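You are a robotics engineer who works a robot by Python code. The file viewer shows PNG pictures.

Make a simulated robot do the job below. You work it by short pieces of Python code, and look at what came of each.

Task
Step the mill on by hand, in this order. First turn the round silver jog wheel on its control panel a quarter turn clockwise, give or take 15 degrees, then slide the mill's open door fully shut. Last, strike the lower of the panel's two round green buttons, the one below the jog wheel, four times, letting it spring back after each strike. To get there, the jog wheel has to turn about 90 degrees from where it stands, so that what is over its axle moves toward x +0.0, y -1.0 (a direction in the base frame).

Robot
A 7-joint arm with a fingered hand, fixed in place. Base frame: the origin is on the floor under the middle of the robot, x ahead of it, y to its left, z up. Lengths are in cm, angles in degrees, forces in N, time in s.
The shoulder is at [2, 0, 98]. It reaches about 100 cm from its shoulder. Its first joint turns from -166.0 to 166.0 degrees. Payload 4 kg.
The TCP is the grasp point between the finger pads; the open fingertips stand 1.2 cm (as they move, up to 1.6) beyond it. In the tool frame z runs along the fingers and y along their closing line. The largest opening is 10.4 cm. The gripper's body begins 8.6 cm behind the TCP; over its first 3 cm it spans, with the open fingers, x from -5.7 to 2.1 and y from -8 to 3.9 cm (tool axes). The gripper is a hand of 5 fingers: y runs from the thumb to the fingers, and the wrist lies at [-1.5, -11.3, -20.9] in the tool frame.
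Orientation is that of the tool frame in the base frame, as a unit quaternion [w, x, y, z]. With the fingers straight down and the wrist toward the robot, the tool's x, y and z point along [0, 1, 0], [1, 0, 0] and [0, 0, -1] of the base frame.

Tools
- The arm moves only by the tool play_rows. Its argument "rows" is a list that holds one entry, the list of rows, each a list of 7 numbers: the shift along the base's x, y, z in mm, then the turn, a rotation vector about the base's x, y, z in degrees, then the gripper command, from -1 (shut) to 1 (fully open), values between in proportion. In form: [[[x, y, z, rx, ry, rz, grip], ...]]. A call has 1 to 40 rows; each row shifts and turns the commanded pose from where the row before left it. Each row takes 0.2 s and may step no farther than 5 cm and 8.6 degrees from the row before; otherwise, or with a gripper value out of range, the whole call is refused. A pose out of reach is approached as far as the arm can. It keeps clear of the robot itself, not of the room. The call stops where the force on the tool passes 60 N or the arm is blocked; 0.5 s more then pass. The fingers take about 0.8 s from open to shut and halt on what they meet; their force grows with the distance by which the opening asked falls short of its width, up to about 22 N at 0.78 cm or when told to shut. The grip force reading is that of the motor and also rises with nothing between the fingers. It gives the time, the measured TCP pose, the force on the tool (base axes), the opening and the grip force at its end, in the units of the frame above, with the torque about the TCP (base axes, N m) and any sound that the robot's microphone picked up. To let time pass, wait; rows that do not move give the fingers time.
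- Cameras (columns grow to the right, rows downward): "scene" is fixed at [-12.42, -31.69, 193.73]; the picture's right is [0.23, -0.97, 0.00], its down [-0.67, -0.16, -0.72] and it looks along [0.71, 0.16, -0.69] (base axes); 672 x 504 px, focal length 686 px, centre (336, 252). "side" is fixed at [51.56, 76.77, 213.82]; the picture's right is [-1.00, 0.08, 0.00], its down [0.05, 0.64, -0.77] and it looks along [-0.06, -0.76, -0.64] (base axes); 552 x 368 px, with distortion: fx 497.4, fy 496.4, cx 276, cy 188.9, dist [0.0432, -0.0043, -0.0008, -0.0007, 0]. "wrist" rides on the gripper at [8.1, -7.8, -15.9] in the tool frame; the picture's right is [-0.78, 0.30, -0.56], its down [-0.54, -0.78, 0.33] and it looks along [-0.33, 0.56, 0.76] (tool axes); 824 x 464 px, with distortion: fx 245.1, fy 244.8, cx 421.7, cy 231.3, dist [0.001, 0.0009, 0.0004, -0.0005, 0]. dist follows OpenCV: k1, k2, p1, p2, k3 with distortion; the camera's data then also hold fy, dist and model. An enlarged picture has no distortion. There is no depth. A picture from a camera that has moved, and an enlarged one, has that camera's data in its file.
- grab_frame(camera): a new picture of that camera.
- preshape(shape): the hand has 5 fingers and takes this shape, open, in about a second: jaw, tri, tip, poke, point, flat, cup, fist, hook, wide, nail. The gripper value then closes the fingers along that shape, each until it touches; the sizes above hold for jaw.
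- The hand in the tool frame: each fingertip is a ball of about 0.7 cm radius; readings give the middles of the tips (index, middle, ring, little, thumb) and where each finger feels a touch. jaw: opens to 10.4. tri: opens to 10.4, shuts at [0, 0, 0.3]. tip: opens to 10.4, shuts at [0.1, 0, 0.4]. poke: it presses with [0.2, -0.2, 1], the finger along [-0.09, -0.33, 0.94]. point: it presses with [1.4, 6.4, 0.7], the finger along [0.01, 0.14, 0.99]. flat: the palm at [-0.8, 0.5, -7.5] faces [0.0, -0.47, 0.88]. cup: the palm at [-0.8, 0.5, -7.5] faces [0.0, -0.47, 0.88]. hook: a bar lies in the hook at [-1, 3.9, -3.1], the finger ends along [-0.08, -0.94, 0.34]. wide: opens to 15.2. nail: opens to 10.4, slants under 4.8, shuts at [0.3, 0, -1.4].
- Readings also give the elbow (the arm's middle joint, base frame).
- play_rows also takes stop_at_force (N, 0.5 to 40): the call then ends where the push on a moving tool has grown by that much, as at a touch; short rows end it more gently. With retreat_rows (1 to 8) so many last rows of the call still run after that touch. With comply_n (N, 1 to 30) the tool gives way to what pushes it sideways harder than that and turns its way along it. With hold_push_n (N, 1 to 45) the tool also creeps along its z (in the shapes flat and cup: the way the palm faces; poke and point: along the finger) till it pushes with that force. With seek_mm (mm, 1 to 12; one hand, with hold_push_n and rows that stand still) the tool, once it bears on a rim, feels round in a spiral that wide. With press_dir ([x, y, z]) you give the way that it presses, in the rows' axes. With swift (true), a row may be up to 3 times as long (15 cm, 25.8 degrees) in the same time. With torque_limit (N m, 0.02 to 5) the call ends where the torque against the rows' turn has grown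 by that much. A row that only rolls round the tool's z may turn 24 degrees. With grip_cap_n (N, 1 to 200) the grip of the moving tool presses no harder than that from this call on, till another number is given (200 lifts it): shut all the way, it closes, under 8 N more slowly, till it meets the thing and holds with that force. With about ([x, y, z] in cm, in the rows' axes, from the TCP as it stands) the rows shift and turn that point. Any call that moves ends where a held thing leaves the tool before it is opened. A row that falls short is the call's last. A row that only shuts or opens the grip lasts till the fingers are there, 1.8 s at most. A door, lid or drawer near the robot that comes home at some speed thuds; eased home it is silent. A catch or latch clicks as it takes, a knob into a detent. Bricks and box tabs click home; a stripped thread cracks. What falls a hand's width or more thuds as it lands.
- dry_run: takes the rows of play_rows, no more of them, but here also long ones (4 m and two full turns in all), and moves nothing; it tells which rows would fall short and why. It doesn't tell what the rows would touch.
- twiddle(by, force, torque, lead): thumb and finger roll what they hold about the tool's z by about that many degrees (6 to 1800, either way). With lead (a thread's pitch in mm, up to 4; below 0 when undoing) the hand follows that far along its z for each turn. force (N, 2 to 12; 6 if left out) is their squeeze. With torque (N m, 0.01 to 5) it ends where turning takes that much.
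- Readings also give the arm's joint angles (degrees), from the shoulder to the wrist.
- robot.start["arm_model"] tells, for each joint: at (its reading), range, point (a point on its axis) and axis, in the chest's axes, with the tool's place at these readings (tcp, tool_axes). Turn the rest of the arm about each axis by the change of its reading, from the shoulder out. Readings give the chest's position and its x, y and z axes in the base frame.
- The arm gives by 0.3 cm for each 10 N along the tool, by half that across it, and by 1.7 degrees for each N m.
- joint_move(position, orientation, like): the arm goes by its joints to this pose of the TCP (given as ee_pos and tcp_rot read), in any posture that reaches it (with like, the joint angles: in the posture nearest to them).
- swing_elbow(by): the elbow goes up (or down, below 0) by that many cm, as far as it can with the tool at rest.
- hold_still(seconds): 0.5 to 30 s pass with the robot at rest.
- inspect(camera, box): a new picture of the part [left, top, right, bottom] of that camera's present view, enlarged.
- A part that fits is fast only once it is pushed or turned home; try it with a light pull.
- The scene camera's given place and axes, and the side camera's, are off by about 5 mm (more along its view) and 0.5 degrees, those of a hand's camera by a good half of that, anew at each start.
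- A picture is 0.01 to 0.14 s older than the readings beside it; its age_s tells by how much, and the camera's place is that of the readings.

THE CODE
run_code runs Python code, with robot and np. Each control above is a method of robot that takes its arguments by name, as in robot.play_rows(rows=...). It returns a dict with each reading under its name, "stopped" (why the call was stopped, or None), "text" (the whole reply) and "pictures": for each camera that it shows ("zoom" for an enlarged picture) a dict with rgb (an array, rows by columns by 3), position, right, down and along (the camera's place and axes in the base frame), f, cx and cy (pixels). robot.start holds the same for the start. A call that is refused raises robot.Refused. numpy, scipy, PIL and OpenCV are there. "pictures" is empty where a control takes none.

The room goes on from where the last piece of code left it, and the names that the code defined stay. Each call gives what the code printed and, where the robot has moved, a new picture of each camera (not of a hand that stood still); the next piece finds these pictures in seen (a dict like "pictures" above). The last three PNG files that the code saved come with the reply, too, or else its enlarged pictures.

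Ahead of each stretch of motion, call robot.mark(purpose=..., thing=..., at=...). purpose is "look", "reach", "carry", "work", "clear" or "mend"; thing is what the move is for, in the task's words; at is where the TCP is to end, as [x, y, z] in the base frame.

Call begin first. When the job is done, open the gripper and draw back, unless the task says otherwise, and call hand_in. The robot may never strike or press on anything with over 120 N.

Request:
begin()

```text
The code runs in /workdir/runs/start0.
time: 0.0
ee_pos: [34.6, 7.47, 144.41]
tcp_rot: [-0.001, 0.708, 0.706, 0.001]
force: [0.4, -1.2, -0.4]
torque: [-0.04, -0.01, -0.02]
opening: 10.36
gripper_force: 0.0
shape: jaw
fingertips: [[0.66, 5.84, 0.26], [-1.08, 5.83, 0.37], [-2.79, 5.9, 0.0], [-4.36, 5.71, -1.85], [0.0, -5.86, 0.2]]
joint angles: [73.6, 11.9, 121.6, 42.9, -38.2, 109.3, 22.1]
elbow: [4.34, -7.52, 135.15]
chest position: [0.06, -0.01, 97.96]
chest axes: [[1.0, -0.0002, 0.0], [0.0002, 1.0, 0.0], [0.0, 0.0, 1.0]]
at 0 s; pictures: scene, wrist, side
```

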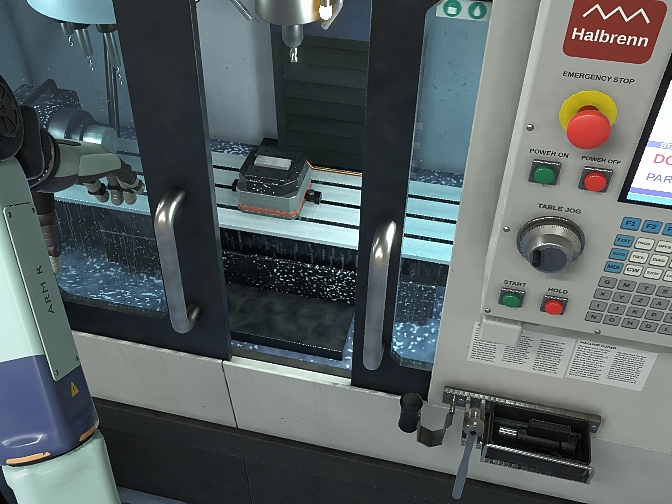

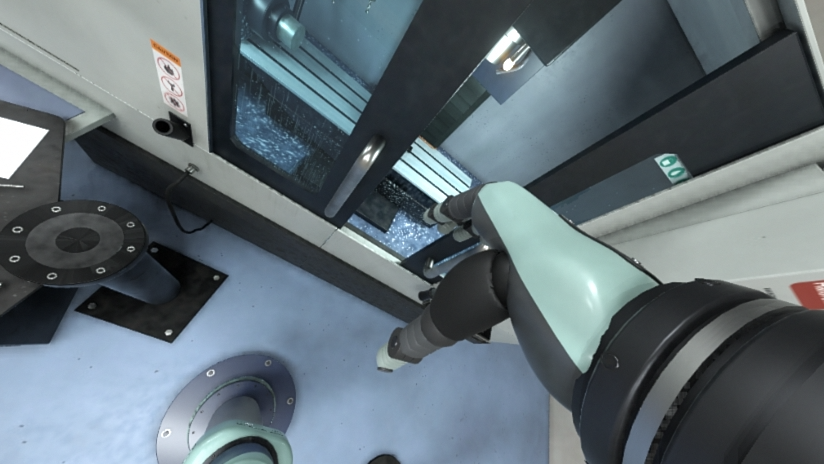

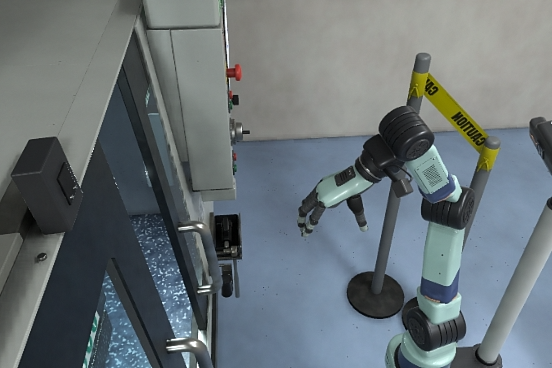

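```python
import numpy as np, json
from PIL import Image
print(robot.start.keys())
for k,v in robot.start.items():
    if k not in('pictures','text'): print(k,v)
for k,p in robot.start['pictures'].items():
    print(k,{a:(b if a!='rgb' else b.shape) for a,b in p.items()})
z1=robot.inspect(camera='scene',box=[480,190,620,330])
z2=robot.inspect(camera='side',box=[200,50,290,200])
for z in (z1,z2):
    p=z['pictures']['zoom'];print({a:(b if a!='rgb' else b.shape) for a,b in p.items()})
```

```text
dict_keys(['stopped', 'text', 'time', 'ee_pos', 'tcp_rot', 'force', 'torque', 'opening', 'gripper_force', 'shape', 'fingertips', 'joint angles', 'elbow', 'chest position', 'chest axes', 'pictures', 'arm_model'])
stopped None
time 0.0
ee_pos [34.6, 7.47, 144.41]
tcp_rot [-0.001, 0.708, 0.706, 0.001]
force [0.4, -1.2, -0.4]
torque [-0.04, -0.01, -0.02]
opening 10.36
gripper_force 0.0
shape jaw
fingertips [[0.66, 5.84, 0.26], [-1.08, 5.83, 0.37], [-2.79, 5.9, 0.0], [-4.36, 5.71, -1.85], [0.0, -5.86, 0.2]]
joint angles [73.6, 11.9, 121.6, 42.9, -38.2, 109.3, 22.1]
elbow [4.34, -7.52, 135.15]
chest position [0.06, -0.01, 97.96]
chest axes [[1.0, -0.0002, 0.0], [0.0002, 1.0, 0.0], [0.0, 0.0, 1.0]]
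arm_model {'at': [73.56, 11.86, 121.57, 42.87, -38.22, 109.26, 22.09], 'range': [[-164.0, 164.0], [-84.0, 118.0], [-147.0, 147.0], [2.0, 152.0], [-164.0, 164.0], [-115.0, 115.0], [-172.0, 172.0]], 'point': [[2.0, 0.0, -19.0], [2.0, 0.0, 0.0], [2.66, -2.25, 11.16], [4.21, -7.49, 37.19], [10.29, -3.19, 46.8], [23.21, 5.95, 67.22], [27.42, 5.96, 61.64]], 'axis': [[0.0, 0.0, -1.0], [0.9591, 0.283, 0.0], [0.0582, -0.1972, 0.9786], [-0.7381, 0.6516, 0.1752], [0.5, 0.3539, 0.7904], [-0.2996, 0.927, -0.2255], [0.6021, 0.0003, -0.7984]], 'slides': [False, False, False, False, False, False, False], 'tcp': [34.57, 7.47, 46.31], 'tool_axes': [[0.0008, 1.0, 0.001], [1.0, -0.0008, 0.0004], [0.0004, 0.001, -1.0]]}
scene {'position': array([-12.42, -31.69, 193.73]), 'right': array([ 0.2268, -0.9739,  0.    ]), 'down': array([-0.6717, -0.1564, -0.7242]), 'along': array([ 0.7053,  0.1643, -0.6896]), 'f': 686.1, 'cx': 336.0, 'cy': 252.0, 'age_s': 0.092, 'rgb': (504, 672, 3)}
wrist {'position': array([ 26.75,  15.51, 160.33]), 'right': array([ 0.2946, -0.7773,  0.556 ]), 'down': array([-0.777 , -0.5335, -0.3342]), 'along': array([ 0.5564, -0.3336, -0.7611]), 'f': 245.1, 'cx': 421.7, 'cy': 231.3, 'fy': 244.8, 'dist': array([ 0.001 ,  0.0009,  0.0004, -0.0005,  0.    ]), 'model': 'radial', 'age_s': 0.032, 'rgb': (464, 824, 3)}
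side {'position': array([ 51.56,  76.77, 213.82]), 'right': array([-0.997,  0.078,  0.   ]), 'down': array([ 0.0501,  0.6407, -0.7662]), 'along': array([-0.0597, -0.7638, -0.6427]), 'f': 497.4, 'cx': 276.0, 'cy': 188.9, 'fy': 496.4, 'dist': array([ 0.0432, -0.0043, -0.0008, -0.0007,  0.    ]), 'model': 'radial', 'age_s': 0.072, 'rgb': (368, 552, 3)}
{'position': array([-12.42, -31.69, 193.73]), 'right': array([ 0.2268, -0.9739,  0.    ]), 'down': array([-0.6717, -0.1564, -0.7242]), 'along': array([ 0.7053,  0.1643, -0.6896]), 'f': 2470.1, 'cx': -434.4, 'cy': 223.2, 'age_s': 0.092, 'rgb': (504, 672, 3)}
{'position': array([ 51.56,  76.77, 213.82]), 'right': array([-0.997,  0.078,  0.   ]), 'down': array([ 0.0501,  0.6407, -0.7662]), 'along': array([-0.0597, -0.7638, -0.6427]), 'f': 1236.7, 'cx': 352.8, 'cy': 344.5, 'age_s': 0.072, 'rgb': (372, 552, 3)}
at 0 s; pictures: 002_zoom.png, 003_zoom.png
```

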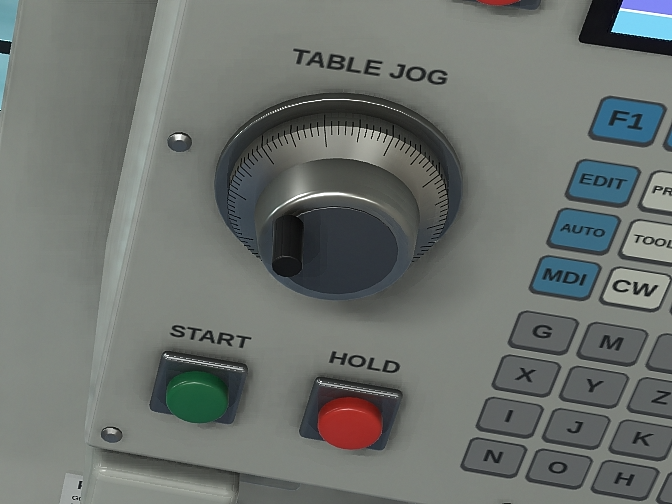

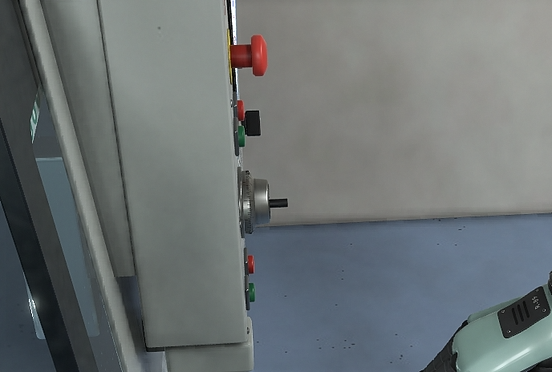

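```python
Z={}
Z['s_wheel']=robot.inspect(camera='scene',box=[495,203,607,287])['pictures']['zoom']
Z['d_wheel']=robot.inspect(camera='side',box=[195,112,287,174])['pictures']['zoom']
Z['d_door']=robot.inspect(camera='side',box=[100,190,300,368])['pictures']['zoom']
for k,p in Z.items():
    print(k,{a:(b if a!='rgb' else b.shape) for a,b in p.items()})
```

```text
s_wheel {'position': array([-12.42, -31.69, 193.73]), 'right': array([ 0.2268, -0.9739,  0.    ]), 'down': array([-0.6717, -0.1564, -0.7242]), 'along': array([ 0.7053,  0.1643, -0.6896]), 'f': 4116.8, 'cx': -954.0, 'cy': 294.0, 'age_s': 0.092, 'rgb': (504, 672, 3)}
d_wheel {'position': array([ 51.56,  76.77, 213.82]), 'right': array([-0.997,  0.078,  0.   ]), 'down': array([ 0.0501,  0.6407, -0.7662]), 'along': array([-0.0597, -0.7638, -0.6427]), 'f': 2986.1, 'cx': 485.6, 'cy': 461.8, 'age_s': 0.072, 'rgb': (372, 552, 3)}
d_door {'position': array([ 51.56,  76.77, 213.82]), 'right': array([-0.997,  0.078,  0.   ]), 'down': array([ 0.0501,  0.6407, -0.7662]), 'along': array([-0.0597, -0.7638, -0.6427]), 'f': 1043.3, 'cx': 434.2, 'cy': -2.5, 'age_s': 0.072, 'rgb': (372, 552, 3)}
at 0 s; pictures: 004_zoom.png, 005_zoom.png, 006_zoom.png
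```

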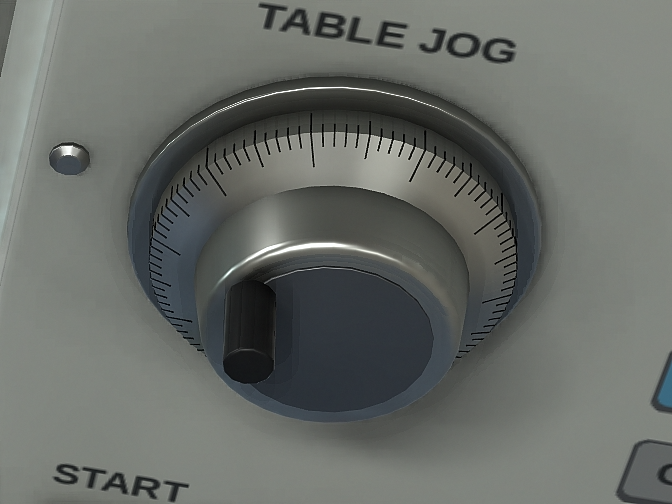

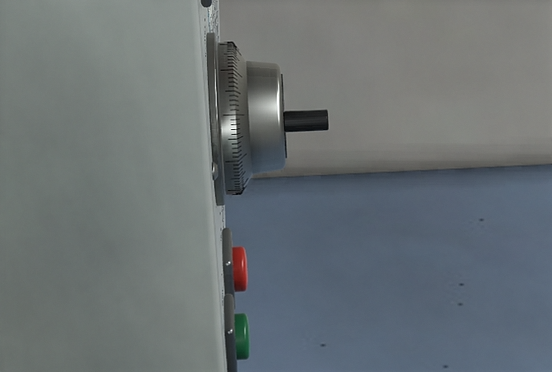

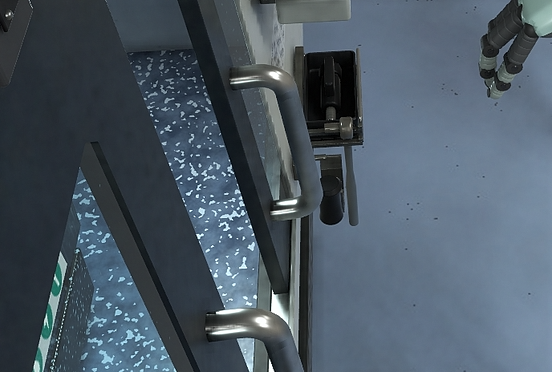

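```python
import cv2
def ray(p,uv):
    u,v=uv
    x=(u-p['cx'])/p['f']; y=(v-p['cy'])/p.get('fy',p['f'])
    if 'dist' in p:
        K=np.array([[p['f'],0,p['cx']],[0,p.get('fy',p['f']),p['cy']],[0,0,1]])
        x,y=cv2.undistortPoints(np.array([[[u,v]]],float),K,np.array(p['dist'],float))[0,0]
    d=x*np.array(p['right'])+y*np.array(p['down'])+np.array(p['along'])
    return np.array(p['position'],float),d/np.linalg.norm(d)
def tri(*obs):
    A=np.zeros((3,3));b=np.zeros(3);R=[]
    for p,uv in obs:
        o,d=ray(p,uv);M=np.eye(3)-np.outer(d,d);A+=M;b+=M@o;R.append((o,M))
    X=np.linalg.solve(A,b)
    return X.round(2),[round(float(np.linalg.norm(M@(X-o))),2) for o,M in R]
def onx(p,uv,x,ax=0):
    o,d=ray(p,uv);return (o+d*(x-o[ax])/d[ax]).round(2)
def proj(p,X):
    r=np.array(X,float)-np.array(p['position']);c=np.array([r@np.array(p['right']),r@np.array(p['down']),r@np.array(p['along'])])
    x,y=c[0]/c[2],c[1]/c[2]
    if 'dist' in p:
        k1,k2,p1,p2,k3=p['dist'];r2=x*x+y*y;s=1+k1*r2+k2*r2*r2
        x,y=x*s+2*p1*x*y+p2*(r2+2*x*x),y*s+p1*(r2+2*y*y)+2*p2*x*y
    return np.array([x*p['f']+p['cx'],y*p.get('fy',p['f'])+p['cy']])
S0=robot.start['pictures']
z1p=z1['pictures']['zoom'];z2p=z2['pictures']['zoom']
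print('pin tip',tri((Z['s_wheel'],(247.5,366)),(Z['d_wheel'],(328,120.5))))
print('hub face',tri((Z['s_wheel'],(332,338)),(Z['d_wheel'],(285,116))))
print('start',tri((z1p,(197,401)),(Z['d_wheel'],(248,336))))
print('hold',tri((z1p,(350,427)),(Z['d_wheel'],(246,269))))
print('estop',tri((S0['scene'],(588,130)),(z2p,(267,55))))
print('screw',tri((Z['s_wheel'],(69,158)),(Z['d_wheel'],(215,171))))
Z['s_door']=robot.inspect(camera='scene',box=[130,160,450,400])['pictures']['zoom']
Z['s_all']=robot.inspect(camera='scene',box=[0,0,336,252])['pictures']['zoom']
Z['w_all']=robot.inspect(camera='wrist',box=[180,0,580,330])['pictures']['zoom']
```

```text
pin tip (array([ 49.88, -41.67, 135.87]), [0.22, 0.22])
hub face (array([ 51.91, -43.45, 135.09]), [0.25, 0.25])
start (array([ 54.28, -40.54, 124.22]), [0.24, 0.24])
hold (array([ 54.29, -46.19, 124.17]), [0.25, 0.25])
estop (array([ 51.45, -43.19, 153.8 ]), [0.45, 0.45])
screw (array([ 55.25, -37.84, 135.95]), [0.27, 0.27])
at 0 s; pictures: 007_zoom.png, 008_zoom.png, 009_zoom.png
```

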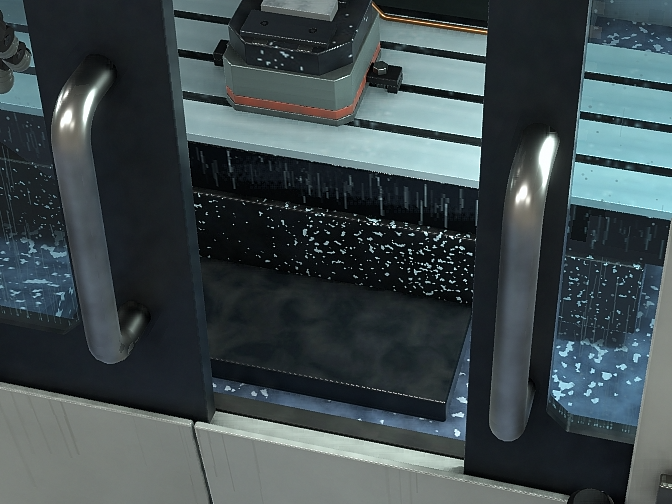

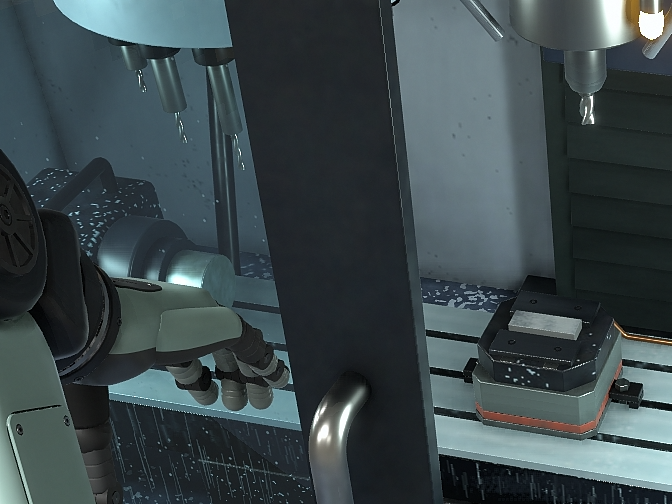

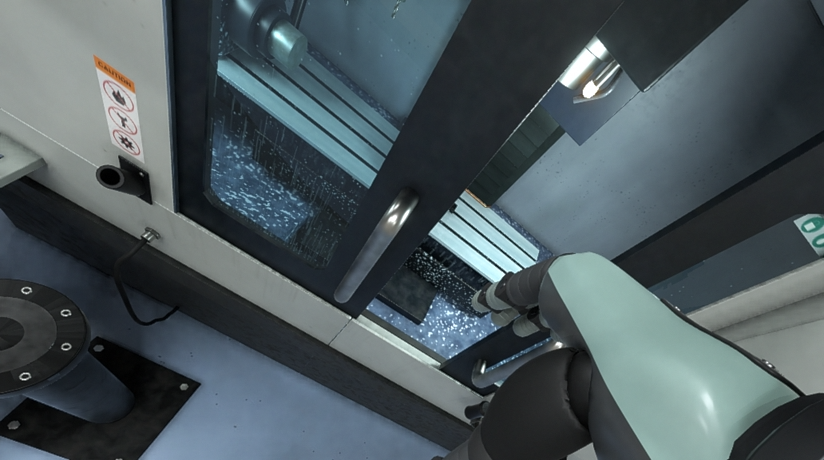

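```python
sd=Z['s_door'];dd=Z['d_door']
print('R top root',tri((sd,(541,140)),(dd,(233,78))))
print('R bot root',tri((sd,(520,398)),(dd,(273,211))))
print('L top root',tri((sd,(98,72)),(dd,(208,326))))
print('R door bottom corner',tri((sd,(464,473)),(dd,(277,293))))
for X in (67,68,69,70,71):
    print(X,'Lcorner',onx(sd,(210,421),X),'Ledge up',onx(sd,(163,0),X),'R corner',onx(sd,(464,473),X),'R up',onx(sd,(488,0),X))
a=robot.inspect(camera='side',box=[165,210,257,302])['pictures']['zoom'];Z['d_h']=a
b=robot.inspect(camera='scene',box=[300,210,460,390])['pictures']['zoom'];Z['s_h']=b
```

```text
R top root (array([ 69.98, -20.83, 120.25]), [0.32, 0.32])
R bot root (array([ 67.4 , -21.11,  92.38]), [0.07, 0.07])
L top root (array([ 69.95,  15.41, 120.44]), [0.24, 0.24])
R door bottom corner (array([ 67.84, -16.2 ,  79.07]), [0.17, 0.17])
67 Lcorner [67.    9.15 80.52] Ledge up [ 67.     7.07 131.23] R corner [ 67.   -16.25  80.01] R up [ 67.   -17.09 135.21]
68 Lcorner [68.    9.66 79.09] Ledge up [ 68.     7.56 130.45] R corner [ 68.   -16.06  78.58] R up [ 68.   -16.91 134.47]
69 Lcorner [69.   10.17 77.66] Ledge up [ 69.     8.05 129.66] R corner [ 69.   -15.86  77.14] R up [ 69.   -16.72 133.73]
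70 Lcorner [70.   10.69 76.24] Ledge up [ 70.     8.54 128.87] R corner [ 70.   -15.67  75.71] R up [ 70.   -16.54 133.  ]
71 Lcorner [71.   11.2  74.81] Ledge up [ 71.     9.03 128.08] R corner [ 71.   -15.47  74.28] R up [ 71.   -16.35 132.26]
at 0 s; pictures: 010_zoom.png, 011_zoom.png
```

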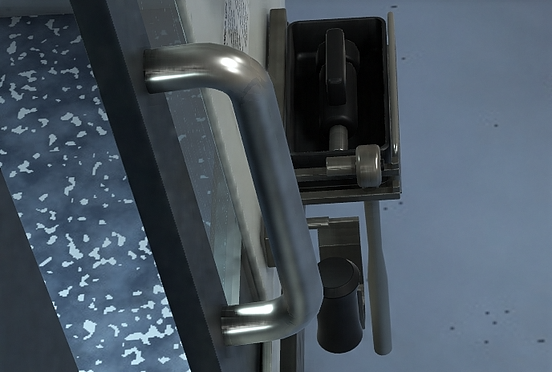

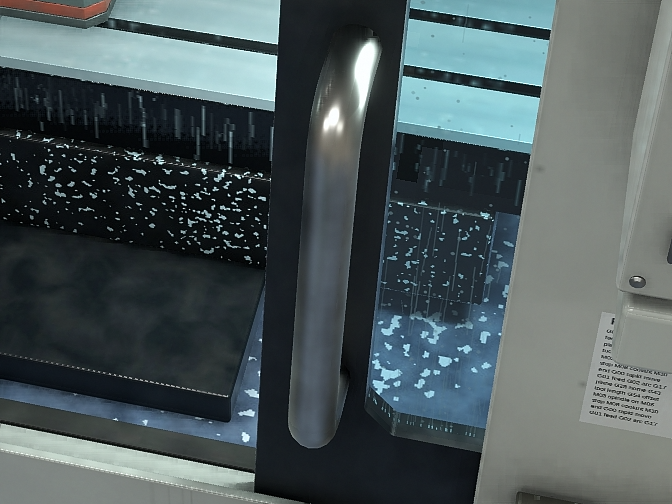

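```python
def plane(p,a,b):
    o,d1=ray(p,a);_,d2=ray(p,b);n=np.cross(d1,d2);n/=np.linalg.norm(n);return n,n@o
def line2(P1,P2,zs):
    out=[]
    for z in zs:
        A=np.array([P1[0][:2],P2[0][:2]]);b=np.array([P1[1]-P1[0][2]*z,P2[1]-P2[0][2]*z])
        out.append(np.r_[np.linalg.solve(A,b),z].round(2))
    return out
P1=plane(Z['s_h'],(331,180),(314,400));P2=plane(Z['d_h'],(259,130),(291,250))
print(line2(P1,P2,[95,100,105,110,115,120]))
print(tri((Z['s_h'],(360,43)),(Z['d_h'],(146,71))),tri((Z['s_h'],(328,385)),(Z['d_h'],(222,325))))
print('bar dia',(355-305)/Z['s_h']['f']*np.linalg.norm(np.array([64,-21,110])-Z['s_h']['position']))
# door edge
P1=plane(Z['s_h'],(279,20),(255,480));P2=plane(Z['d_door'],(178,0),(277,293))
print('door edge',line2(P1,P2,[80,100,120,140]))
# wheel
sw=Z['s_wheel']
for name,X,pts in [('dark face',51.9,[(432,335),(330,267),(335,407),(290,275)]),('hub front',52.2,[(468,330),(199,335),(335,421)]),('hub base',53.7,[(335,186),(196,280),(469,290)]),('dial',54.4,[(518,262),(150,255),(335,132)]),('bezel',55.2,[(543,225),(128,228),(335,77)])]:
    print(name,[onx(sw,q,X) for q in pts])
dw=Z['d_wheel']
for q in [(328,120),(285,120),(280,63),(286,165),(248,62),(252,172),(236,42),(240,193),(219,42),(208,33),(222,205)]:
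    print(q,onx(dw,q,-43.45,1))
print('pin dia',50/sw['f']*np.linalg.norm(np.array([50,-41.7,135.9])-sw['position']))
```

```text
[array([ 61.41, -20.9 ,  95.  ]), array([ 61.88, -20.9 , 100.  ]), array([ 62.36, -20.9 , 105.  ]), array([ 62.83, -20.9 , 110.  ]), array([ 63.3 , -20.89, 115.  ]), array([ 63.78, -20.89, 120.  ])]
(array([ 70.31, -20.89, 120.19]), [0.39, 0.39]) (array([ 67.71, -20.99,  92.64]), [0.13, 0.13])
bar dia 2.9633556533006598
door edge [array([ 67.98, -16.07,  80.  ]), array([ 69.93, -16.06, 100.  ]), array([ 71.88, -16.04, 120.  ]), array([ 73.83, -16.03, 140.  ])]
dark face [array([ 51.9, -45.4, 135.9]), array([ 51.9 , -43.1 , 137.29]), array([ 51.9 , -43.99, 133.52]), array([ 51.9 , -42.39, 136.92])]
hub front [array([ 52.2 , -46.1 , 135.91]), array([ 52.2 , -41.02, 134.65]), array([ 52.2 , -44.13, 132.84])]
hub base [array([ 53.7 , -43.06, 137.88]), array([ 53.7 , -40.89, 134.8 ]), array([ 53.7 , -46.2 , 135.66])]
dial [array([ 54.4 , -47.11, 136.  ]), array([ 54.4 , -39.94, 134.67]), array([ 54.4 , -42.88, 138.7 ])]
bezel [array([ 55.2 , -47.53, 136.4 ]), array([ 55.2 , -39.46, 134.63]), array([ 55.2 , -42.72, 139.46])]
(328, 120) [ 49.73 -43.45 134.51]
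(285, 120) [ 51.78 -43.45 134.61]
(280, 63) [ 51.88 -43.45 137.82]
(286, 165) [ 51.84 -43.45 132.03]
(248, 62) [ 53.38 -43.45 137.95]
(252, 172) [ 53.5  -43.45 131.71]
(236, 42) [ 53.88 -43.45 139.07]
(240, 193) [ 54.14 -43.45 130.51]
(219, 42) [ 54.67 -43.45 139.11]
(208, 33) [ 55.15 -43.45 139.62]
(222, 205) [ 55.05 -43.45 129.85]
pin dia 1.0405930187183274
at 0 s; pictures: none, as the robot has not moved
```

```python
from scipy.spatial.transform import Rotation as Rot, Slerp
sp=S0['side']
base=onx(sp,(375,293),1,2);print('post base',base)
print('post top',onx(sp,(423,57),base[1],1), 'tape a',onx(sp,(420,80),base[1],1))
print('2nd post top at same z',onx(sp,(492,143),onx(sp,(423,57),base[1],1)[2],2))
def Rq(q): return Rot.from_quat([q[1],q[2],q[3],q[0]])
def Raxes(y,z):
    y=np.array(y,float);z=np.array(z,float);z/=np.linalg.norm(z);y-=z*(y@z);y/=np.linalg.norm(y)
    return Rot.from_matrix(np.c_[np.cross(y,z),y,z])
def mkrows(ps,Rs,gs):
    rows=[]
    for i in range(1,len(ps)):
        d=(np.array(ps[i])-np.array(ps[i-1]))*10
        r=(Rs[i]*Rs[i-1].inv()).as_rotvec(degrees=True)
        rows.append([*map(float,d.round(3)),*map(float,r.round(3)),float(np.clip(gs[i],-1,1))])
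    return rows
def ease(n,a=0.25):
    t=(np.arange(n)+.5)/n
    v=np.minimum(1,np.minimum(t,1-t)/a);v=np.sin(v*np.pi/2)
    return np.r_[0,np.cumsum(v)/v.sum()]
def bez(P,s):
    P=[np.array(p,float) for p in P]
    while len(P)>1: P=[(1-s)*a+s*b for a,b in zip(P[:-1],P[1:])]
    return P[0]
def path(ctrl,R0,R1,g0,g1,n,rot=(0,1),gw=(0,1),a=0.25):
    u=np.linspace(0,1,400);pts=np.array([bez(ctrl,x) for x in u]);L=np.r_[0,np.cumsum(np.linalg.norm(np.diff(pts,axis=0),axis=1))]
    s=ease(n,a);uu=np.interp(s*L[-1],L,u) if L[-1]>1e-6 else s
    ps=[bez(ctrl,x) for x in uu]
    sl=Slerp([0,1],Rot.concatenate([R0,R1]))
    f=lambda x,w:float(np.clip((x-w[0])/(w[1]-w[0]),0,1))
    Rs=[sl(f(x,rot)) for x in s];gs=[g0+(g1-g0)*f(x,gw) for x in s]
    return ps,Rs,gs
def chk(rows):
    r=np.array(rows);return len(rows),np.linalg.norm(r[:,:3],axis=1).max().round(1),np.linalg.norm(r[:,3:6],axis=1).max().round(1)
p0=np.array(robot.start['ee_pos']);R0=Rq(robot.start['tcp_rot'])
Rw0=Raxes([0,0,1],[1,0,0]);Rw1=Raxes([0,-1,0],[1,0,0])
pre=np.array([45.5,-43.5,135.2])
ps,Rs,gs=path([p0,[38,-15,141],[38,-43.5,135.2],pre],R0,Rw0,1,0.6,20,rot=(0,0.95))
rows1=mkrows(ps,Rs,gs);print(chk(rows1))
print(robot.dry_run(rows=[rows1])['text'])
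print(robot.dry_run(rows=[rows1+[[65,0,0,0,0,0,0]]+[[0,0,0,15,0,0,0]]*6+[[-80,0,0,0,0,0,0],[50,226,-250,0,0,0,0],[130,0,0,0,0,0,0],[0,250,0,0,0,0,0]]])['text'])
```

```text
post base [-13.94 -86.05   1.  ]
post top [-13.88 -86.05 134.99] tape a [-14.56 -86.05 125.93]
2nd post top at same z [-16.46 -31.85 134.99]
(20, np.float64(33.2), np.float64(5.8))
would fall short: row 5, 6, 7, 8, 9, 10, 11, 12, 13, 14, 15, 16, 17 (row 5: joint 3 at its end (1 is at the shoulder); short by 3.3 cm and 6.0 degrees; another posture of the arm reaches the last pose)
fingertips at the last pose, as now bent (base frame): [[45.8, -42.9, 140.9], [45.9, -44.6, 141.0], [45.4, -46.3, 141.0], [43.5, -47.8, 140.8], [45.7, -43.5, 129.2]]
would fall short: row 5, 6, 7, 8, 9, 10, 11, 12, 13, 14, 15, 16, 17, 18, 19, 20, 21 (row 5: joint 3 at its end (1 is at the shoulder); short by 3.3 cm and 6.0 degrees; another posture of the arm reaches the last pose)
fingertips at the last pose, as now bent (base frame): [[62.3, -1.7, 110.7], [62.4, -1.8, 109.0], [61.9, -1.8, 107.3], [60.0, -1.6, 105.8], [62.2, 10.0, 110.1]]
at 0 s; pictures: scene, wrist, side
```

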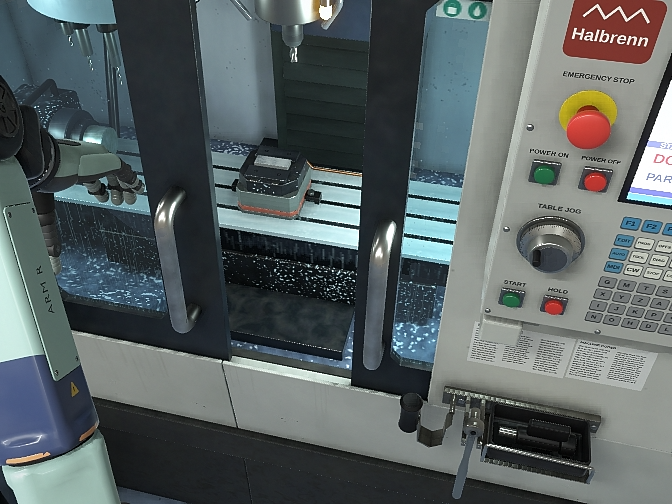

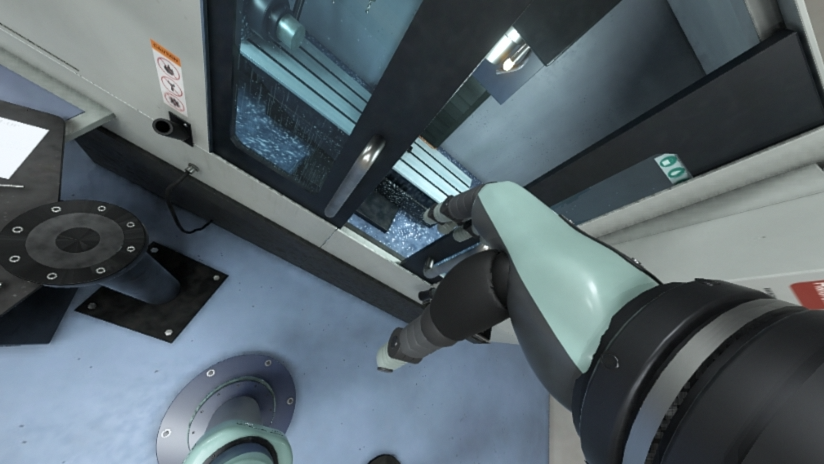

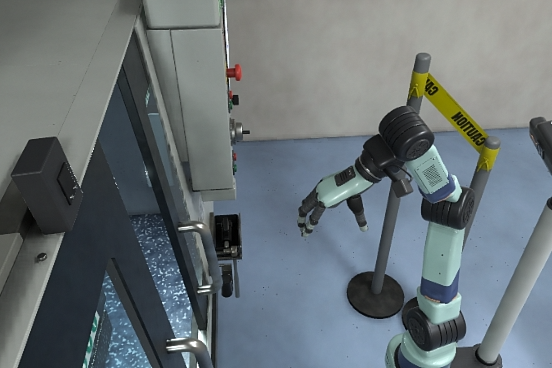

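```python
from scipy.optimize import least_squares
am=robot.start['arm_model'];q0=np.array(am['at']);AX=np.array(am['axis']);AX/=np.linalg.norm(AX,axis=1)[:,None];PT=np.array(am['point']);RG=np.array(am['range'])
CH=np.array(robot.start['chest position'])
def fk(q,full=False):
    R=np.eye(3);t=np.zeros(3);pts=[]
    for i in range(7):
        pts.append(R@PT[i]+t+CH)
        Ri=Rot.from_rotvec(AX[i]*np.radians(q[i]-q0[i])).as_matrix()
        t=R@(PT[i]-Ri@PT[i])+t;R=R@Ri
    p=R@np.array(am['tcp'])+t+CH;Rt=Rot.from_matrix(R@np.array(am['tool_axes']).T)
    return (p,Rt,np.array(pts)) if full else (p,Rt)
print(fk(q0)[0],fk(q0)[1].as_matrix().round(2))
def ik(p,R,qi,w=0.002):
    def f(q):
        a,b=fk(q);return np.r_[a-p,(b*R.inv()).as_rotvec(degrees=True)*.5,w*(q-qi)]
    r=least_squares(f,np.clip(qi,RG[:,0]+.1,RG[:,1]-.1),bounds=(RG[:,0],RG[:,1]));return r.x,np.linalg.norm(r.fun[:6])
rng=np.random.default_rng(0)
sols=[]
for i in range(60):
    q,e=ik(pre,Rw0,rng.uniform(RG[:,0],RG[:,1]))
    if e<0.05: sols.append(q)
sols.sort(key=lambda q:np.abs(q-q0).max())
for q in sols: print(q.round(0),fk(q,True)[2][3].round(0),np.abs(q-q0).max().round(0))
print(ik(pre,Rw0,q0))
```

```text
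[ 34.63   7.46 144.27] [[ 0.  1.  0.]
 [ 1. -0.  0.]
 [ 0.  0. -1.]]
[ 95.  91. 135.  84. -37.  14. -51.] [ -1. -38.  97.] 95.0
[ 102.   83.  123.   84.   24.   13. -101.] [ -6. -37. 103.] 123.0
[ 105.   78.  118.   84. -134.  -15.   63.] [ -7. -36. 106.] 125.0
[ 109.   70.  109.   84. -109.  -24.   47.] [ -9. -34. 111.] 133.0
[ 106.   77.  116.   84.   53.   17. -122.] [ -8. -36. 107.] 144.0
[ 88.  98. 147.  84. 113. -22. 149.] [  4. -38.  93.] 151.0
[ 111.   62.  100.   84.   83.   31. -136.] [-10. -31. 116.] 159.0
[ 112.   57.   95.   84.   89.   36. -137.] [-10. -30. 119.] 159.0
[ 91.  95. 143.  84. 122. -19. 144.] [  2. -38.  94.] 160.0
[  84.   23.   28.   84.  126.   73. -123.] [  4. -15. 133.] 164.0
[  83.   23.   27.   84.  126.   73. -123.] [  4. -15. 133.] 164.0
[103.  31.  59.  84. -65. -62.  50.] [ -2. -19. 130.] 172.0
[ 98.  28.  50.  84. -62. -66.  52.] [ -1. -18. 132.] 175.0
[-79. -84. -55.  84.  16.  12. -94.] [ -5. -37. 102.] 177.0
[ -79.  -84.  -55.   84. -164.  -12.   86.] [ -5. -37. 102.] 177.0
[ -79.  -84.  -55.   84. -164.  -12.   86.] [ -5. -37. 102.] 177.0
[-78. -84. -56.  84.  18.  12. -96.] [ -6. -37. 102.] 177.0
[ -77.  -82.  -57.   84. -154.  -13.   78.] [ -6. -37. 103.] 179.0
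[  44.   23.  -26.   84.  141.   84. -113.] [ 12. -10. 133.] 179.0
[ 87.  24.  33.  84. -56. -72.  56.] [  3. -15. 133.] 181.0
[ 77.  22.  18.  84. -52. -75.  59.] [  5. -14. 133.] 184.0
[ 73.  21.  13.  84. -50. -76.  60.] [  6. -13. 133.] 186.0
[ 96.  91. 134.  84. 148. -13. 125.] [ -2. -38.  98.] 186.0
[ 68.  21.   6.  84. -48. -78.  61.] [  7. -13. 133.] 187.0
[ 60.  21.  -5.  84. -45. -80.  63.] [  9. -12. 133.] 189.0
[ -71.  -69.  -72.   84. -108.  -25.   47.] [-10. -33. 112.] 194.0
[ 98.  88. 131.  84. 164. -12. 112.] [ -3. -38.  99.] 202.0
[ 98.  88. 131.  84. 164. -12. 112.] [ -3. -38.  99.] 202.0
[ 17.  39. -73.  84. 164.  94. -94.] [ 25.  -7. 128.] 202.0
[ 98.  88. 131.  84. 164. -12. 112.] [ -3. -38.  99.] 202.0
[ 98.  88. 131.  84. 164. -12. 112.] [ -3. -38.  99.] 202.0
[ -69.  -61.  -81.   84.   85.   33. -137.] [-10. -31. 117.] 202.0
[-68. -56. -86.  84. -89. -38.  43.] [-10. -29. 119.] 208.0
[-141.  -24.  147.   84.  -37.  -85.   69.] [ 14. -10. 133.] 214.0
[-141.  -24.  147.   84.  -37.  -85.   69.] [ 14. -10. 133.] 214.0
[-141.  -24.  147.   84.  143.   85. -111.] [ 14. -10. 133.] 214.0
[-148.  -26.  136.   84.  -33.  -87.   72.] [ 16.  -9. 132.] 222.0
[  17.   65. -104.   84. -164.   94.  -68.] [ 35. -10. 114.] 226.0
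[-155.  -84.   55.   84.   39.  -84.  130.] [ 36. -16. 102.] 228.0
[ -78.  -30. -124.   84.  -64.  -63.   51.] [ -2. -19. 131.] 245.0
[ -85.  -26. -135.   84.  -60.  -68.   53.] [  1. -17. 132.] 257.0
[  32.   92. -136.   84.   49.  -77.  138.] [ 34. -20.  97.] 258.0
[  32.   92. -136.   84.   49.  -77.  138.] [ 34. -20.  97.] 258.0
[  34.   94. -139.   84. -128.   75.  -40.] [ 33. -21.  96.] 261.0
[  36.   95. -142.   84.   54.  -73.  141.] [ 33. -22.  95.] 264.0
[  39.   98. -147.   84. -122.   70.  -36.] [ 31. -24.  93.] 269.0
[  39.   98. -147.   84. -122.   70.  -36.] [ 31. -24.  93.] 269.0
(array([ 87.53605861,  97.51741599, 146.99999991,  83.75111579,
       -66.7813047 ,  21.8308667 , -31.36402875]), np.float64(0.0017043624521762303))
at 0 s; pictures: none, as the robot has not moved
```

```python
Z['d_post']=robot.inspect(camera='side',box=[330,30,552,368])['pictures']['zoom']
Z['d_post2']=robot.inspect(camera='side',box=[390,40,552,190])['pictures']['zoom']
Z['d_post3']=robot.inspect(camera='side',box=[340,240,552,368])['pictures']['zoom']
```

```text
at 0 s; pictures: 015_zoom.png, 016_zoom.png, 017_zoom.png
```

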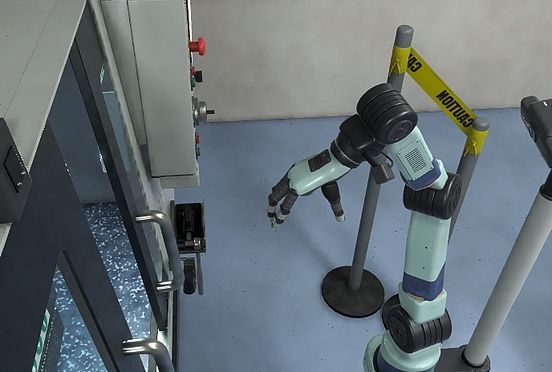

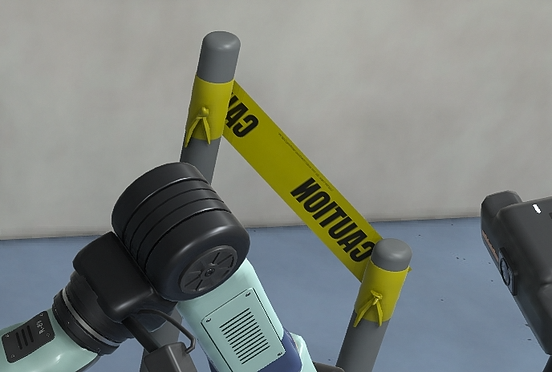

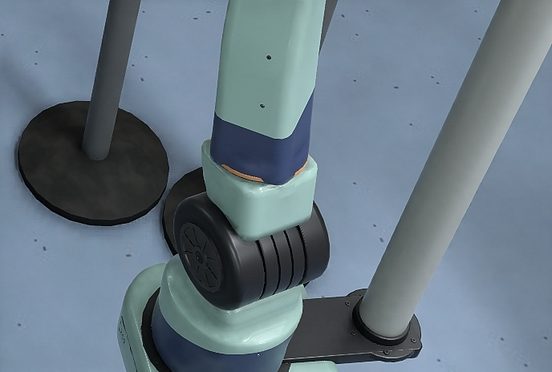

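```python
b1=onx(Z['d_post3'],(95,156),3,2);b2=onx(Z['d_post3'],(240,215),3,2);print(b1,b2)
print(onx(Z['d_post2'],(221,42),b1[1],1),onx(Z['d_post2'],(392,250),b2[1],1),onx(Z['d_post2'],(392,250),b2[0],0))
print('pole base',onx(Z['d_post3'],(385,325),75,2),onx(Z['d_post3'],(385,325),0,1))
for r in range(0,4): pass
for nm,(p,R) in {'w0':(np.array([52,-43.5,135.2]),Rw0),'w1':(np.array([52,-43.5,135.2]),Rw1),'h0':(np.array([62.5,-20.9,108]),Rw1),'h1':(np.array([62.5,4.1,108]),Rw1)}.items():
    for qi in ([95,91,135,84,-37,14,-51],[103,31,59,84,-65,-62,50],[105,78,118,84,46,15,-117]):
        q,e=ik(p,R,np.array(qi,float));print(nm,q.round(0),round(e,2),fk(q,True)[2][3].round(0))
```

```text
[-13.98 -84.99   3.  ] [-38.48 -68.9    3.  ]
[-13.52 -84.99 135.54] [-39.59 -68.9  109.12] [-38.48 -67.13 110.39]
pole base [-19.83  -2.7   75.  ] [-17.41  -0.    79.72]
w0 [ 86.  91. 135.  77. -39.  13. -55.] 0.0 [  5. -38.  98.]
w0 [ 93.  36.  58.  77. -65. -56.  46.] 0.0 [  1. -22. 129.]
w0 [  95.   79.  117.   77.   44.   14. -121.] 0.0 [ -1. -37. 105.]
w1 [ 84.  78. 138.  85.  45. -63. -56.] 0.0 [  6. -37. 106.]
w1 [ 98.  14.  61.  85. -18.  -2.  95.] 0.0 [  1.  -9. 135.]
w1 [ 94.  67. 124.  85.  55. -52. -45.] 0.0 [ -0. -35. 113.]
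h0 [ 57. 116. 126. 114.  -7. -82. -42.] 0.0 [ 21. -29.  81.]
h0 [ 67.  44.  71. 114.  27. -67.  33.] 0.0 [ 12. -24. 125.]
h0 [ 59. 113. 123. 114.  -6. -82. -39.] 0.0 [ 20. -30.  83.]
h1 [  19.  118.  130.  111.  -34. -105.  -46.] 0.0 [ 34. -11.  80.]
h1 [  35.   60.   83.  111.   31. -106.   16.] 0.0 [ 29. -19. 117.]
h1 [  27.  105.  116.  111.  -19. -111.  -32.] 0.0 [ 35. -17.  88.]
at 0 s; pictures: none, as the robot has not moved
```

```python
def dr(rows):
    t=robot.dry_run(rows=[rows])['text'];return t.split('\n')[0][:260]
pre=np.array([46,-43.5,135.2])
for nm,ctrl,rot in [('a',[p0,[42,-12,138],[40,-43.5,135.2],pre],(0,0.6)),('b',[p0,[46,0,135],[42,-43.5,135.2],pre],(0,0.9)),('c',[p0,[38,-25,144],[38,-43.5,135.2],pre],(0.2,1)),('d',[p0,[48,-5,144],[44,-35,138],pre],(0,0.8)),('e',[p0,[44,-10,132],[42,-35,132],pre],(0.1,1))]:
    ps,Rs,gs=path(ctrl,R0,Rw0,1,0.6,22,rot=rot);r=mkrows(ps,Rs,gs);print(nm,chk(r),dr(r))
for qt in ([95,91,135,84,-37,14,-51],[107,60,98,84,-80,-33,35],[103,31,59,84,-65,-62,50]):
    q,e=ik(pre,Rw0,np.array(qt,float));print(q.round(0))
    for s in np.linspace(0,1,9):
        p,R,pts=fk(q0+(q-q0)*s,True);print('  ',p.round(0),R.apply([0,0,1]).round(2),pts[3].round(0))
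```

```text
a (22, np.float64(30.0), np.float64(8.3)) would fall short: row 4, 5, 6, 7, 8, 9, 10, 11, 12, 13 (row 4: joint 3 at its end (1 is at the shoulder); short by 1.4 cm and 4.0 degrees; another posture of the arm reaches the last pose)
b (22, np.float64(30.5), np.float64(5.5)) would fall short: row 7, 8, 9 (row 7: joint 3 at its end (1 is at the shoulder); short by 3.0 cm and 6.0 degrees; another posture of the arm reaches the last pose)
c (22, np.float64(30.7), np.float64(6.2)) every row is in reach
d (22, np.float64(30.1), np.float64(6.2)) every row is in reach
e (22, np.float64(30.4), np.float64(5.5)) every row is in reach
[ 95.  91. 135.  83. -37.  14. -51.]
   [ 35.   7. 144.] [ 0.  0. -1.] [  4.  -8. 135.]
   [ 40.   2. 143.] [ 0.11  0.08 -0.99] [  5. -14. 133.]
   [ 45.  -4. 142.] [ 0.24  0.16 -0.96] [  6. -20. 130.]
   [ 48. -10. 141.] [ 0.4   0.25 -0.88] [  6. -25. 126.]
   [ 51. -16. 140.] [ 0.57  0.31 -0.76] [  5. -30. 122.]
   [ 52. -22. 139.] [ 0.73  0.33 -0.6 ] [  4. -33. 116.]
   [ 51. -29. 139.] [ 0.87  0.29 -0.4 ] [  3. -36. 110.]
   [ 49. -36. 137.] [ 0.97  0.18 -0.19] [  1. -38. 104.]
   [ 46. -43. 135.] [ 1. -0. -0.] [ -1. -38.  97.]
[111.  57.  95.  83. -90. -37.  43.]
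   [ 35.   7. 144.] [ 0.  0. -1.] [  4.  -8. 135.]
   [ 44.  -1. 145.] [ 0.24  0.05 -0.97] [  4. -11. 134.]
   [ 51. -10. 146.] [ 0.46  0.01 -0.89] [  4. -15. 133.]
   [ 55. -20. 146.] [ 0.65 -0.06 -0.76] [  3. -18. 131.]
   [ 56. -29. 146.] [ 0.78 -0.14 -0.61] [  1. -21. 129.]
   [ 56. -36. 145.] [ 0.87 -0.18 -0.45] [ -1. -24. 127.]
   [ 54. -41. 142.] [ 0.94 -0.18 -0.29] [ -3. -26. 125.]
   [ 51. -43. 139.] [ 0.98 -0.12 -0.14] [ -6. -28. 122.]
   [ 46. -43. 135.] [ 1. -0.  0.] [ -9. -30. 119.]
[103.  32.  59.  83. -65. -62.  50.]
   [ 35.   7. 144.] [ 0.  0. -1.] [  4.  -8. 135.]
   [ 45.   1. 145.] [ 0.27  0.04 -0.96] [  4.  -9. 135.]
   [ 53.  -7. 146.] [ 0.51 -0.01 -0.86] [  4. -11. 134.]
   [ 58. -16. 147.] [ 0.7  -0.09 -0.71] [  3. -12. 134.]
   [ 60. -25. 148.] [ 0.82 -0.17 -0.54] [  3. -14. 133.]
   [ 59. -32. 146.] [ 0.91 -0.21 -0.37] [  2. -16. 133.]
   [ 57. -38. 144.] [ 0.96 -0.19 -0.22] [  0. -17. 132.]
   [ 52. -42. 140.] [ 0.99 -0.12 -0.1 ] [ -1. -18. 131.]
   [ 46. -43. 135.] [ 1. -0. -0.] [ -2. -19. 130.]
at 0 s; pictures: scene, wrist, side
```

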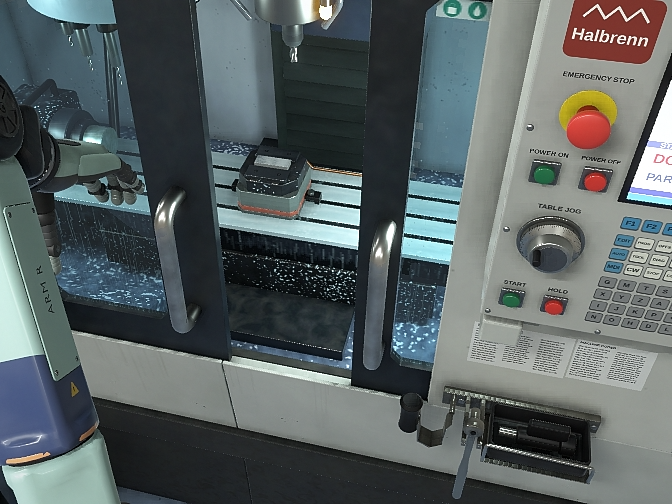

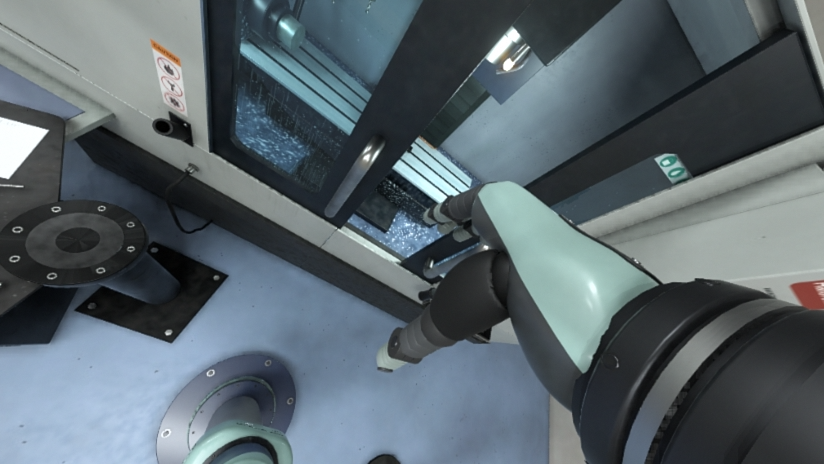

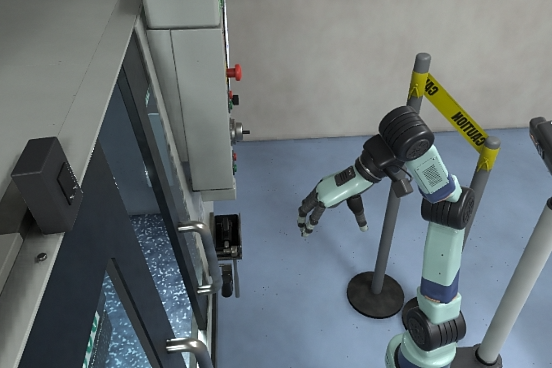

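```python
def Rx(a): return Rot.from_rotvec([a,0,0],degrees=True)
for roll in (0,15,30):
    Ra=Rx(roll)*Rw0
    for nm,ctrl,rot in [('c',[p0,[38,-20,142],[38,-43.5,135.2],pre],(0.15,1)),('f',[p0,[40,-15,141],[39,-40,136],pre],(0.1,1)),('d',[p0,[43,-10,141],[40,-40,136],pre],(0,1))]:
        ps,Rs,gs=path(ctrl,R0,Ra,1,0.6,20,rot=rot);r=mkrows(ps,Rs,gs)
        print(roll,nm,chk(r),dr(r+[[60,0,0,0,0,0,0]]+[[0,0,0,15,0,0,0]]*6+[[-70,0,0,0,0,0,0],[50,226,-250,-roll,0,0,0],[130,0,0,0,0,0,0],[0,250,0,0,0,0,0]]))
for qi in ([86,91,135,77,-39,13,-55],[95,79,117,77,44,14,-121]):
    q=np.array(qi,float)
    for a in range(0,125,15):
        q,e=ik(np.array([52,-43.5,135.2]),Rx(a)*Rw0,q);print(a,q.round(0),fk(q,True)[2][3].round(0))
```

```text
0 c (20, np.float64(33.5), np.float64(6.5)) every row is in reach
0 f (20, np.float64(32.8), np.float64(6.1)) every row is in reach
0 d (20, np.float64(32.7), np.float64(5.5)) would fall short: row 6, 7, 8 (row 6: joint 3 at its end (1 is at the shoulder); short by 2.1 cm and 4.0 degrees; another posture of the arm reaches the last pose)
15 c (20, np.float64(33.5), np.float64(6.5)) every row is in reach
15 f (20, np.float64(32.8), np.float64(6.2)) every row is in reach
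15 d (20, np.float64(32.7), np.float64(5.5)) would fall short: row 6, 7, 8 (row 6: joint 3 at its end (1 is at the shoulder); short by 2.1 cm and 4.0 degrees; another posture of the arm reaches the last pose)
30 c (20, np.float64(33.5), np.float64(6.7)) every row is in reach
30 f (20, np.float64(32.8), np.float64(6.4)) every row is in reach
30 d (20, np.float64(32.7), np.float64(5.7)) would fall short: row 6 (row 6: joint 3 at its end (1 is at the shoulder); short by 1.0 cm and 2.0 degrees; another posture of the arm reaches the last pose)
0 [ 86.  91. 135.  77. -39.  13. -55.] [  5. -38.  98.]
15 [ 93.  83. 124.  82. -26.  -3. -44.] [ -0. -38. 102.]
30 [ 98.  75. 116.  86.  -9. -15. -38.] [ -3. -36. 108.]
45 [101.  67. 112.  88.   8. -23. -33.] [ -4. -35. 113.]
60 [102.  61. 110.  89.  27. -28. -30.] [ -5. -32. 117.]
75 [103.  56. 110.  88.  46. -33. -31.] [ -5. -31. 119.]
90 [102.  55. 112.  85.  64. -40. -35.] [ -4. -30. 120.]
105 [ 99.  55. 115.  80.  77. -48. -36.] [ -3. -31. 120.]
120 [ 96.  55. 118.  75.  87. -57. -35.] [ -1. -31. 120.]
0 [  95.   79.  118.   77.   44.   14. -121.] [ -1. -37. 105.]
15 [  91.   86.  128.   82.   44.   -4. -118.] [  2. -38. 100.]
30 [  85.   92.  138.   86.   36.  -21. -109.] [  5. -38.  97.]
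45 [ 81.  93. 143.  88.  31. -36. -97.] [  8. -37.  96.]
60 [ 78.  92. 147.  89.  30. -49. -87.] [ 10. -37.  97.]
75 [ 77.  89. 147.  88.  32. -60. -75.] [ 11. -37.  99.]
90 [ 76.  84. 147.  85.  38. -70. -64.] [ 11. -37. 102.]
105 [ 76.  80. 147.  80.  45. -77. -54.] [ 11. -36. 105.]
120 [ 76.  76. 147.  75.  53. -83. -45.] [ 11. -36. 107.]
at 0 s; pictures: scene, wrist, side
```

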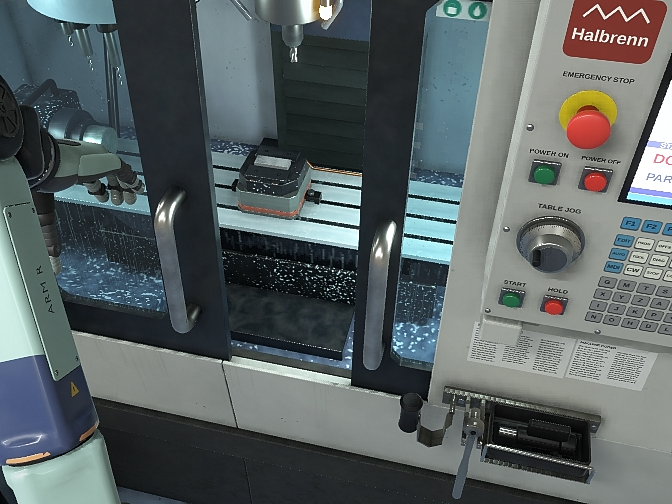

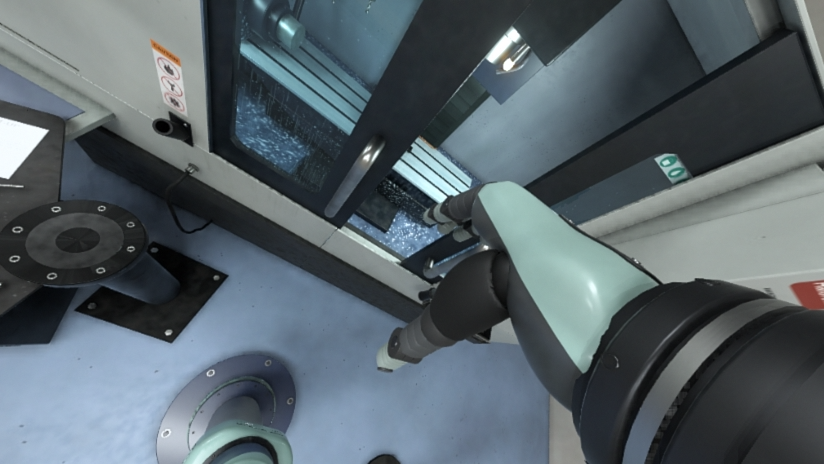

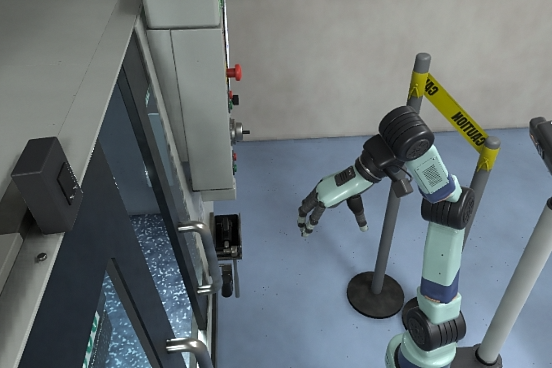

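```python
Ra=Rx(25)*Rw0
ps,Rs,gs=path([p0,[38,-20,142],[38,-43.5,135.2],pre],R0,Ra,1,0.55,20,rot=(0.15,1));r=mkrows(ps,Rs,gs)
d=robot.dry_run(rows=[r]);print(d.keys(),d['text'][:200])
assert 'every row is in reach' in d['text']
robot.mark(purpose='reach',thing='jog wheel',at=[52,-43.5,135.2])
o=robot.play_rows(rows=[r]);print(o['text'])
cp,cR=ps[-1],Rs[-1]
```

```text
dict_keys(['stopped', 'text', 'every row is in reach', 'fingertips at the last pose, as now bent (base frame)', 'pictures']) every row is in reach
fingertips at the last pose, as now bent (base frame): [[46.3, -45.4, 140.6], [46.4, -47.0, 140.0], [46.0, -48.5, 139.3], [44.1, -49.8, 138.4], [46.2, -41.0, 129.7]]
time: 4.7
ee_pos: [45.99, -43.49, 135.15]
tcp_rot: [0.381, 0.597, 0.38, 0.595]
force: [-0.7, 0.0, -0.3]
torque: [-0.02, -0.01, 0.02]
opening: 7.94
gripper_force: 0.1
shape: jaw
fingertips: [[0.61, 4.74, 0.38], [-1.1, 4.74, 0.37], [-2.74, 4.78, 0.03], [-4.33, 4.83, -1.56], [-0.03, -4.8, 0.32]]
joint angles: [113.8, 57.2, 101.0, 91.2, -54.8, -24.4, 28.0]
elbow: [-10.9, -29.09, 118.77]
joints allow a turn about the tool's z of: [210.0, -320.0]
chest position: [0.06, -0.01, 97.96]
chest axes: [[1.0, 0.0, 0.0], [0.0, 1.0, 0.0], [0.0, 0.0, 1.0]]
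at 5 s; pictures: scene, wrist, side
```

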